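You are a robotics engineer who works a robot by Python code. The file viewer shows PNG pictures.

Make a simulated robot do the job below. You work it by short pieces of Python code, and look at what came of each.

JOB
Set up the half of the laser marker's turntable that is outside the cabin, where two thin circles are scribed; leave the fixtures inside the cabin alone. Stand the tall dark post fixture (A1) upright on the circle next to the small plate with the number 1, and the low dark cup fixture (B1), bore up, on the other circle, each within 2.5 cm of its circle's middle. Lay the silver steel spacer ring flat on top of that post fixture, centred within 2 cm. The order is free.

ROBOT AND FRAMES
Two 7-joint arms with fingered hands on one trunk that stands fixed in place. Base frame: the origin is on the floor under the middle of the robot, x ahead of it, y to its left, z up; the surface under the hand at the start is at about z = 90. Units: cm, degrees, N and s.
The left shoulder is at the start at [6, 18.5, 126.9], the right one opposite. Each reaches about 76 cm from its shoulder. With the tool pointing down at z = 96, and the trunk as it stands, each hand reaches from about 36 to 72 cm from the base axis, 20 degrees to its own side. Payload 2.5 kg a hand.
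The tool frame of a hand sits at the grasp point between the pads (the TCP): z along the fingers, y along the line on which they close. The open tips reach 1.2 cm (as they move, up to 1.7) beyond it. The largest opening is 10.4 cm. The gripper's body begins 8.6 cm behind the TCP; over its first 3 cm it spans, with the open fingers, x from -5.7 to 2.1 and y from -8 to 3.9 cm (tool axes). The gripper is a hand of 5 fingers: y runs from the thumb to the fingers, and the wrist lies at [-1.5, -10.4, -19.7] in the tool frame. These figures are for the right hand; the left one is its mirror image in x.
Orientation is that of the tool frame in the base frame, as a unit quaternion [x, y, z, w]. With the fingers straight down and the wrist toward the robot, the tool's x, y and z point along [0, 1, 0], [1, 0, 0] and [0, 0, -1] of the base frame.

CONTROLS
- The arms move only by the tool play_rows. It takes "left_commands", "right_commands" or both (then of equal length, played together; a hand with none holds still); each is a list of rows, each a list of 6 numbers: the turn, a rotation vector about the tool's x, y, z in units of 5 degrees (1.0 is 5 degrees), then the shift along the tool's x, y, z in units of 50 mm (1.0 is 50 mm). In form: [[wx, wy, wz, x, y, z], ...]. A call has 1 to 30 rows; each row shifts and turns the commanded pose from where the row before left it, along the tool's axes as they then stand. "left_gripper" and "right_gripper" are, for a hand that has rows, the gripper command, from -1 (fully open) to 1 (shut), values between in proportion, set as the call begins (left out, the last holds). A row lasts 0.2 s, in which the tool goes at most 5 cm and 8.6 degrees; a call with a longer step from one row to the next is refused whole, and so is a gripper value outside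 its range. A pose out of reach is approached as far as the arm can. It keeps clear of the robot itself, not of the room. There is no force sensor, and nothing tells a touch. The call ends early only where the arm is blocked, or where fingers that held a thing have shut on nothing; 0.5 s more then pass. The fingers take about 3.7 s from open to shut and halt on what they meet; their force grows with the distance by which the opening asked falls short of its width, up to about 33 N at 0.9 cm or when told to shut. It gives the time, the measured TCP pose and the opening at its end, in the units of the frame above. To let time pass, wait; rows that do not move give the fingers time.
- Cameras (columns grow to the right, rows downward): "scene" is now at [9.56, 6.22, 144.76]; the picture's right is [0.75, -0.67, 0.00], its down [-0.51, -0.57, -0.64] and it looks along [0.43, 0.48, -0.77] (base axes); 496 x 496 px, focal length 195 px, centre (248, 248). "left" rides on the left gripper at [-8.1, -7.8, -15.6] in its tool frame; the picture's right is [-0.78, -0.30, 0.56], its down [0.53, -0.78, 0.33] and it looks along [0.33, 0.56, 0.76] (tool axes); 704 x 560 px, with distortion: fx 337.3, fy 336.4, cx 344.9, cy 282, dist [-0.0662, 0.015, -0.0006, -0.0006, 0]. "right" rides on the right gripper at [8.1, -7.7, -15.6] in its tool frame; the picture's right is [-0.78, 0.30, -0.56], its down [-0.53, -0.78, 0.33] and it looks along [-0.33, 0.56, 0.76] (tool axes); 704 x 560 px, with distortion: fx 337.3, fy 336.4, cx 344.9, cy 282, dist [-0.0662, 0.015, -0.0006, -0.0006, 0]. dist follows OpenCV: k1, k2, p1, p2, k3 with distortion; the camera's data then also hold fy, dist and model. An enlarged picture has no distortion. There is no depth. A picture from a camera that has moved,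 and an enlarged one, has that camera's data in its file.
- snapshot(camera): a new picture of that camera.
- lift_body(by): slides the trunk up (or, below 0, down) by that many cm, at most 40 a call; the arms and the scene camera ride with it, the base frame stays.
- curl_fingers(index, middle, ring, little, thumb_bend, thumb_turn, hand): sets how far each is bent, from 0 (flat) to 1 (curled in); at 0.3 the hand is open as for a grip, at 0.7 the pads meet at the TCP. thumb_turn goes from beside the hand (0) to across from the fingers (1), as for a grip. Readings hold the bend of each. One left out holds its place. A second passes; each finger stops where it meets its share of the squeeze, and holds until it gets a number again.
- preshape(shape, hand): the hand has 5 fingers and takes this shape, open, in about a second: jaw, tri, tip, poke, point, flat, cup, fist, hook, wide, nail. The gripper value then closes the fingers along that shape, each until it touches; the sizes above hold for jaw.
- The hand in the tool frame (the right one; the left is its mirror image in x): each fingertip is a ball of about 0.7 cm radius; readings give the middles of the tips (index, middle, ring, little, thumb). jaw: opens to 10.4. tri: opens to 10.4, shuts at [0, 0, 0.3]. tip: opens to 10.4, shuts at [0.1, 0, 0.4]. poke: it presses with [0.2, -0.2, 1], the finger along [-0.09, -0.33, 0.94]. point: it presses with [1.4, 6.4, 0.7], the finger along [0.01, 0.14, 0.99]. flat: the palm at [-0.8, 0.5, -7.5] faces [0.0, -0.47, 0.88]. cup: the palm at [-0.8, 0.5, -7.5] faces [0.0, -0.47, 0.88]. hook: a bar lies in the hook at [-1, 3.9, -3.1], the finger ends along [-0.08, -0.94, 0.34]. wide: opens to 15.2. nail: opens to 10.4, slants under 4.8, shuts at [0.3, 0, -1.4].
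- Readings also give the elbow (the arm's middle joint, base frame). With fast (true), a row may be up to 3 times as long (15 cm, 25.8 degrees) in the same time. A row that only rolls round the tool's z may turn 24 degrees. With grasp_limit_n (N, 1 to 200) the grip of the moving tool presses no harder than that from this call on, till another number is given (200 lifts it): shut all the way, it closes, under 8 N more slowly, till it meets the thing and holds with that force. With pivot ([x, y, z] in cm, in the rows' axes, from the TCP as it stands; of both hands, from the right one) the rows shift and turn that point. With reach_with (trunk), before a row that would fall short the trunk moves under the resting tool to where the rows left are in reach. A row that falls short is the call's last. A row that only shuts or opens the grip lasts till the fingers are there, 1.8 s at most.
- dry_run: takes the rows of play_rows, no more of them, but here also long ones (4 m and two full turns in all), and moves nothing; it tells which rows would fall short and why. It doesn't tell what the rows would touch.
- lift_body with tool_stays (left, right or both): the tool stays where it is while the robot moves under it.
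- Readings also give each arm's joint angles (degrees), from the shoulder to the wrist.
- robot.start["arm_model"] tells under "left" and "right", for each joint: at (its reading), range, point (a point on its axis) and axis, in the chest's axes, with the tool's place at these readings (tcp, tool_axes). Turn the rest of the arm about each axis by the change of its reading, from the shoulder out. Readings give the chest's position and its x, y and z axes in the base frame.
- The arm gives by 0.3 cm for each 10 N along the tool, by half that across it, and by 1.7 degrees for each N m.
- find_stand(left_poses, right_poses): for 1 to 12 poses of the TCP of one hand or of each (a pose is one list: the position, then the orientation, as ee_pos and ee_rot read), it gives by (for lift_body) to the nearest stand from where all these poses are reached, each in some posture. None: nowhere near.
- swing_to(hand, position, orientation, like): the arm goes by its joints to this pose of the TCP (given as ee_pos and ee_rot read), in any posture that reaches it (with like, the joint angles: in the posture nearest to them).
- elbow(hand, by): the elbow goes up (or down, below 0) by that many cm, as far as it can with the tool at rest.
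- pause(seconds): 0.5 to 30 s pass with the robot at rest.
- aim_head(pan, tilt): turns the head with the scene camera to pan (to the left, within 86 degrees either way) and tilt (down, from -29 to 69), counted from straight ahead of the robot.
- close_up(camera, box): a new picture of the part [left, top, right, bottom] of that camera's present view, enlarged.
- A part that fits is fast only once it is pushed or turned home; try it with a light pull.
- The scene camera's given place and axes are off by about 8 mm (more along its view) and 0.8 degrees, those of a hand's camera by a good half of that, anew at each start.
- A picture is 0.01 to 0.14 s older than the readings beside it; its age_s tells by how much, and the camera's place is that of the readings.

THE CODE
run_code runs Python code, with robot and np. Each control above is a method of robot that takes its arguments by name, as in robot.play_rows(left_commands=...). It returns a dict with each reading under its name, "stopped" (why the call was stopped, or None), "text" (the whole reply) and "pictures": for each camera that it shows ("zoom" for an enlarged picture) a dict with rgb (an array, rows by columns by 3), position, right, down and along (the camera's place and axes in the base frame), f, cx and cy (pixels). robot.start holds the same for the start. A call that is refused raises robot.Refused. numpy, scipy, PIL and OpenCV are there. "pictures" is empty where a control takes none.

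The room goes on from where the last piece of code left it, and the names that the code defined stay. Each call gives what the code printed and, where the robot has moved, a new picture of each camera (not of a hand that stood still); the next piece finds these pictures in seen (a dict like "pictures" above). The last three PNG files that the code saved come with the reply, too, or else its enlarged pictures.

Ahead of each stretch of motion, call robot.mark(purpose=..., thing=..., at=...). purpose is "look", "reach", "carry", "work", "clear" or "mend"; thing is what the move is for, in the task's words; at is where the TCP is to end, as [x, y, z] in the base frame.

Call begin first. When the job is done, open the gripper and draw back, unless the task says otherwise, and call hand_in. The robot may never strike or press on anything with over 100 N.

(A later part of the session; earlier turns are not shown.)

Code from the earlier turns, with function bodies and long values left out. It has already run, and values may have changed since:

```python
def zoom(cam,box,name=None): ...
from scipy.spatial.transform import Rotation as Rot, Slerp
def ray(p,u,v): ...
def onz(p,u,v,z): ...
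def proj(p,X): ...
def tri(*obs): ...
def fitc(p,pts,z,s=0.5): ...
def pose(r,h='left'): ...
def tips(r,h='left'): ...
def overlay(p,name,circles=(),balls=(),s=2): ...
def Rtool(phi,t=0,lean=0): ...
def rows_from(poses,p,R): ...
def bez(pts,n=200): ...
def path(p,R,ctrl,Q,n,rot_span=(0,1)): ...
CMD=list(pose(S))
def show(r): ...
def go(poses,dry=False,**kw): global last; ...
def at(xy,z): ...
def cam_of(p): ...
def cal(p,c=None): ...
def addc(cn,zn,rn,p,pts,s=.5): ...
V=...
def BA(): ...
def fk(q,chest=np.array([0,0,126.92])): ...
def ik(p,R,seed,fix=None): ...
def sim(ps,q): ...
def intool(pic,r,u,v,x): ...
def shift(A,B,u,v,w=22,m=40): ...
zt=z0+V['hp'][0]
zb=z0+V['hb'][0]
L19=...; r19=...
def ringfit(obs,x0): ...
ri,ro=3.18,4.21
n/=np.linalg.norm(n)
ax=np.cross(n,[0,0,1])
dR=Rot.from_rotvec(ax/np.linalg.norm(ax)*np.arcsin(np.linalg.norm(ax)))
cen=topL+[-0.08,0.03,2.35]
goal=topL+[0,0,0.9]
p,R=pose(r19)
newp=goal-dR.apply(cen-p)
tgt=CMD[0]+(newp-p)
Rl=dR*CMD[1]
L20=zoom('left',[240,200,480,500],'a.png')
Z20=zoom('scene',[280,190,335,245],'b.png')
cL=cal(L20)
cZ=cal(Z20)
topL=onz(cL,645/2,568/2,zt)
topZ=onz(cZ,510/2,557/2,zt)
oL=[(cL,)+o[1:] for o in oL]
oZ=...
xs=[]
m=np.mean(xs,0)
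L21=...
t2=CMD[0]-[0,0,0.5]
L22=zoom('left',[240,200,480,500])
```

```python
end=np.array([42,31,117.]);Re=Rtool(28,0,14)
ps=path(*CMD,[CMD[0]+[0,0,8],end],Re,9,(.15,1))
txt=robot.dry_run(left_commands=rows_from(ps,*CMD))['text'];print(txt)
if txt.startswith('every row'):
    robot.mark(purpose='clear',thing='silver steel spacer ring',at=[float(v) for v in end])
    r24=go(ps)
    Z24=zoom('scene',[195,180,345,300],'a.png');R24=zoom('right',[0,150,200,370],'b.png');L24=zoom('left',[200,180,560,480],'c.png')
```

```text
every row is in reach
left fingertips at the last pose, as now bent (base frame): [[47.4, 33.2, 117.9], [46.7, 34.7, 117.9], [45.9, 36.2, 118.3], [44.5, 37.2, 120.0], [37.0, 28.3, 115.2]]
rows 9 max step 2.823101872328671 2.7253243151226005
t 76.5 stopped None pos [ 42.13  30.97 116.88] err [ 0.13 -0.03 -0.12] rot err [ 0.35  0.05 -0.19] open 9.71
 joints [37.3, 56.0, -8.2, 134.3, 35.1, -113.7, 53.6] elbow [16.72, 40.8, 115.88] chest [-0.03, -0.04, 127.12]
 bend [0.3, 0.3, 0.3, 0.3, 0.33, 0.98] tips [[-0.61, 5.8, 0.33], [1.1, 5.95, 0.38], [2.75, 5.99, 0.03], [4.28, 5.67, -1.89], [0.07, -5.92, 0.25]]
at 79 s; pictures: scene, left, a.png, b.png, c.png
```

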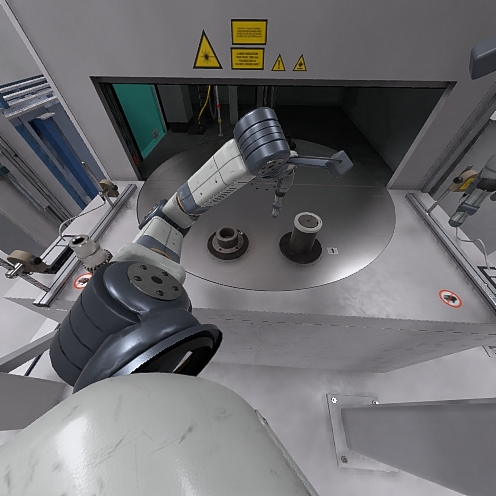

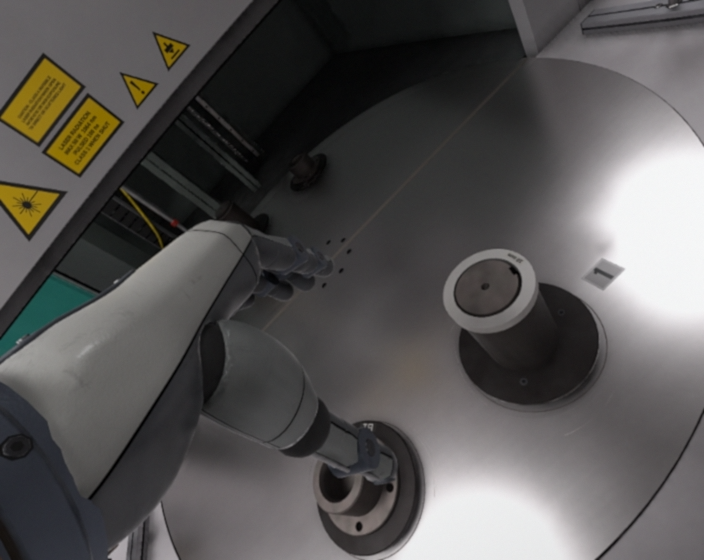

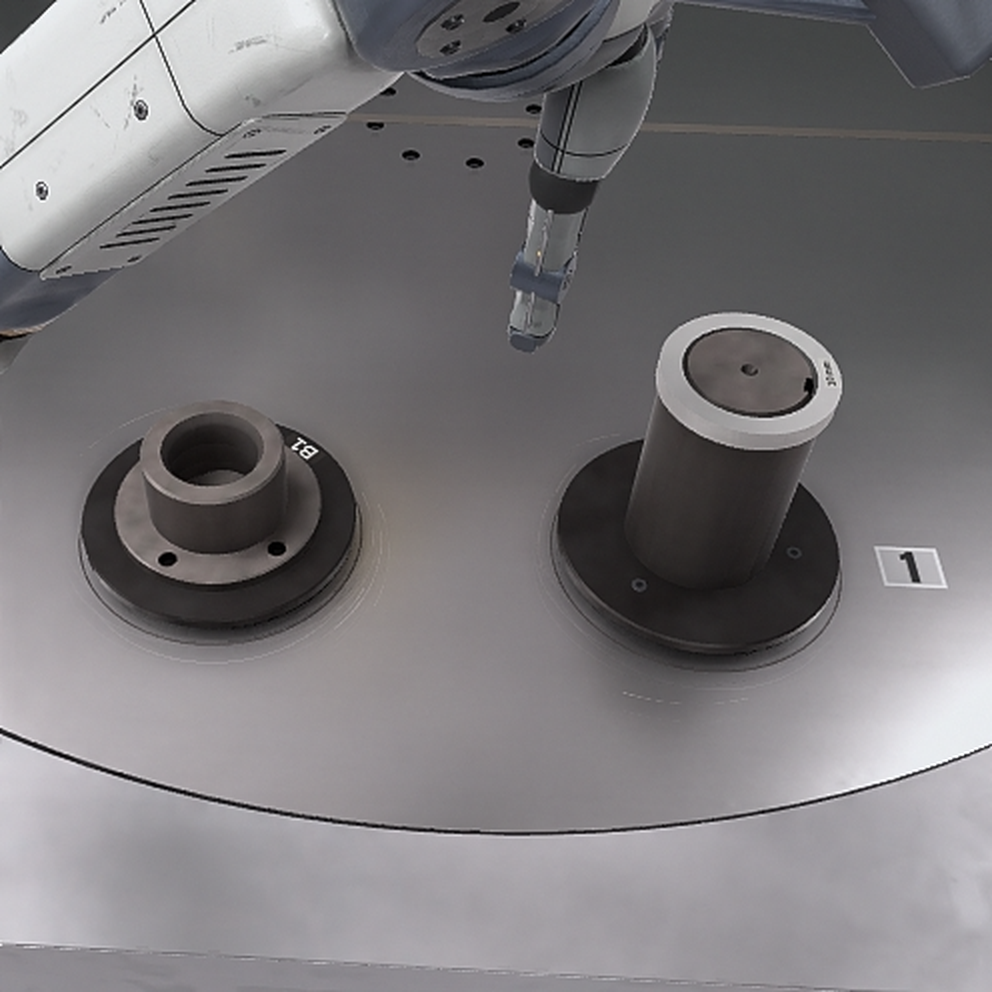

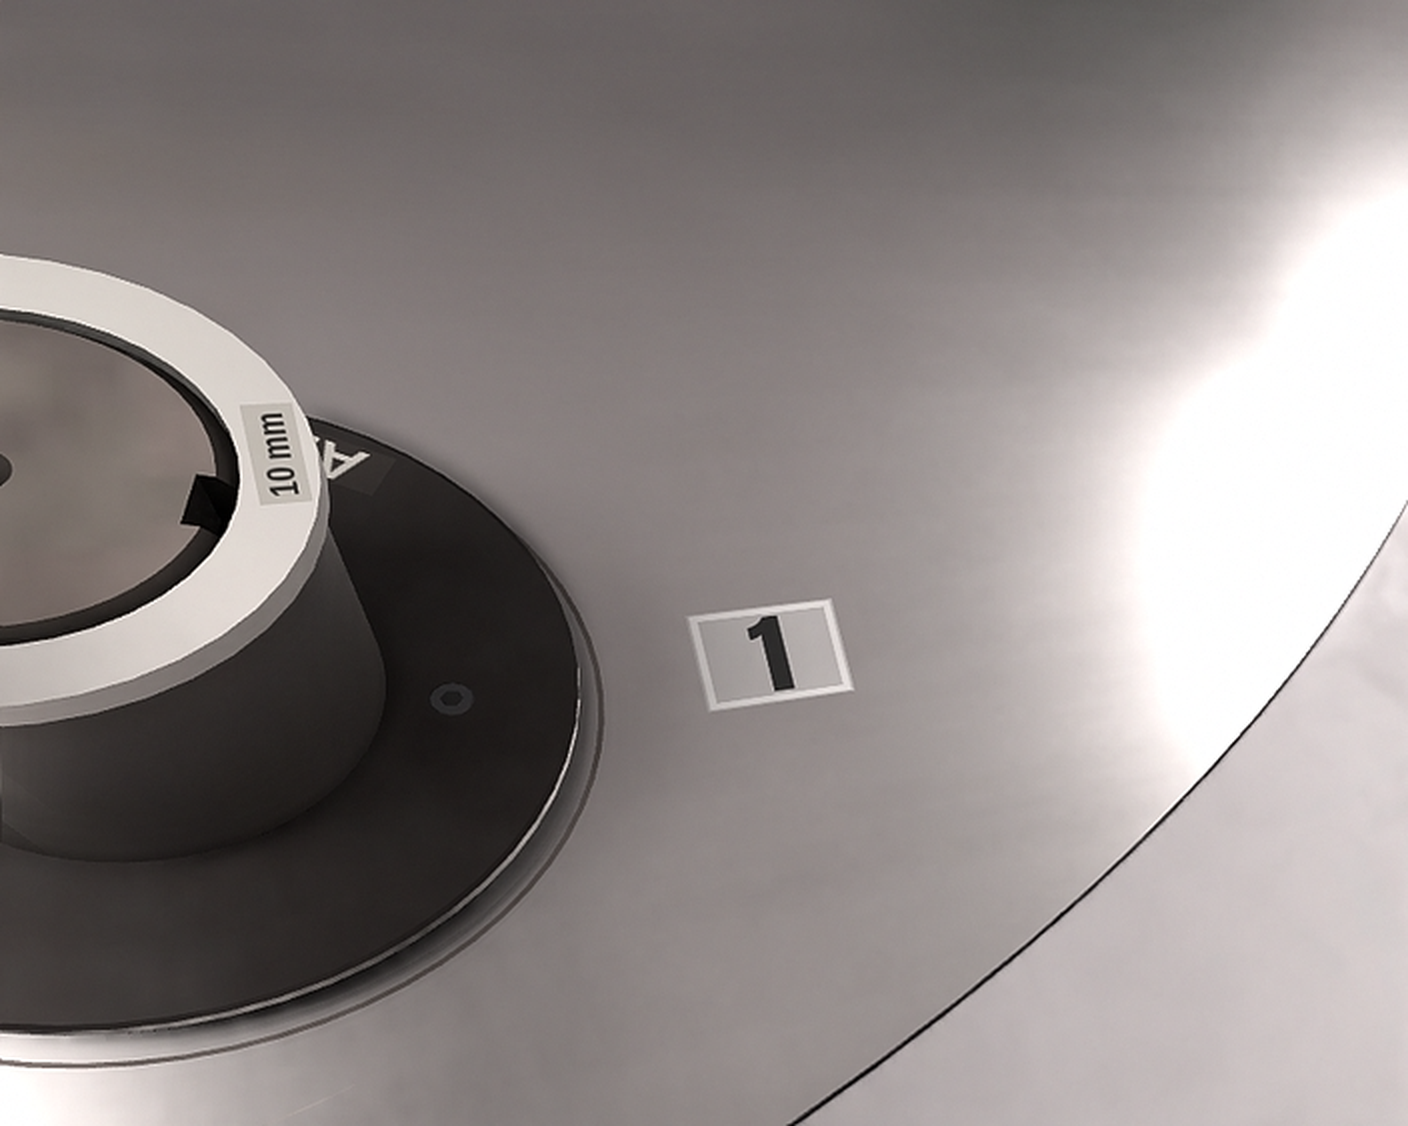

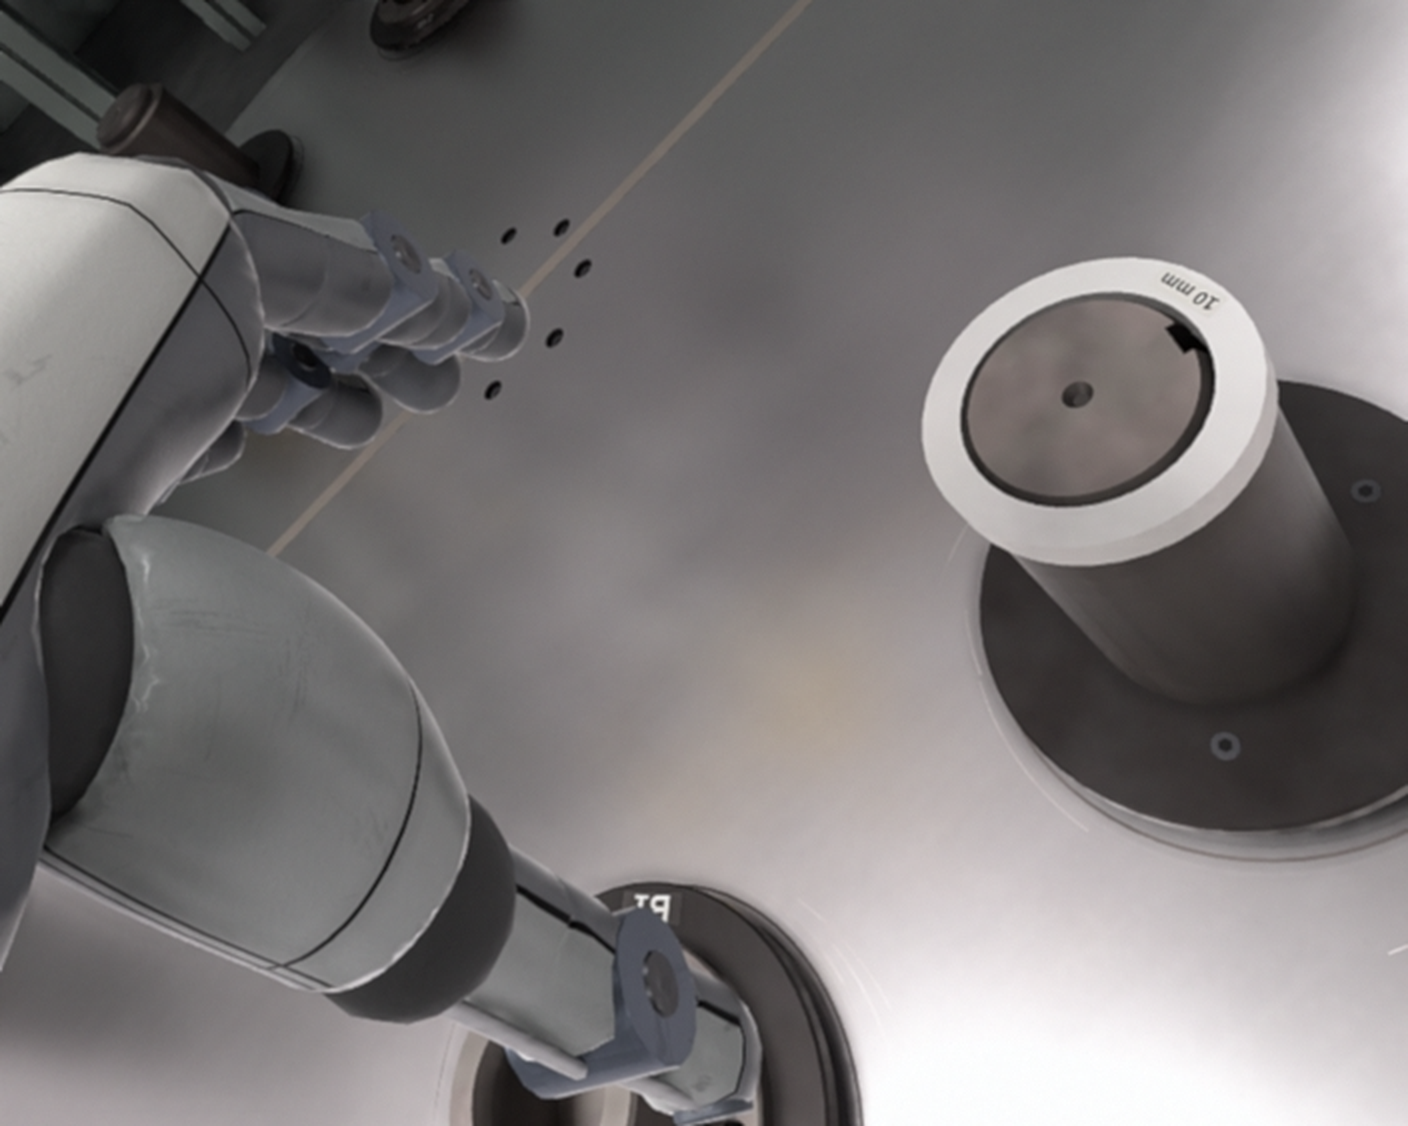

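```python
c=cal(Z24)
a=fitc(c,[(82,525),(105,470),(300,435),(340,468),(356,510),(320,585),(215,619),(120,592)],zb)
b=fitc(c,[(558,525),(585,467),(630,442),(820,510),(840,565),(810,620),(720,646),(620,617)],zb)
r=fitc(cal(L24),[(961,420),(1000,338),(1110,292),(1185,315),(1215,380),(1170,465),(1060,506),(985,478)],zt);t=onz(cal(L24),1077/2,394/2,zt)
print('cup off',np.linalg.norm(a[:2]-V['c2']),'post off',np.linalg.norm(b[:2]-V['c1']),'ring off',np.linalg.norm(r[:2]-t[:2]))
```

```text
cup off 0.12885835696608933 post off 0.24076895630218975 ring off 0.08547266605284055
at 79 s; pictures: none, as the robot has not moved
```

Request:
hand_in()

```text
Handed in.
```

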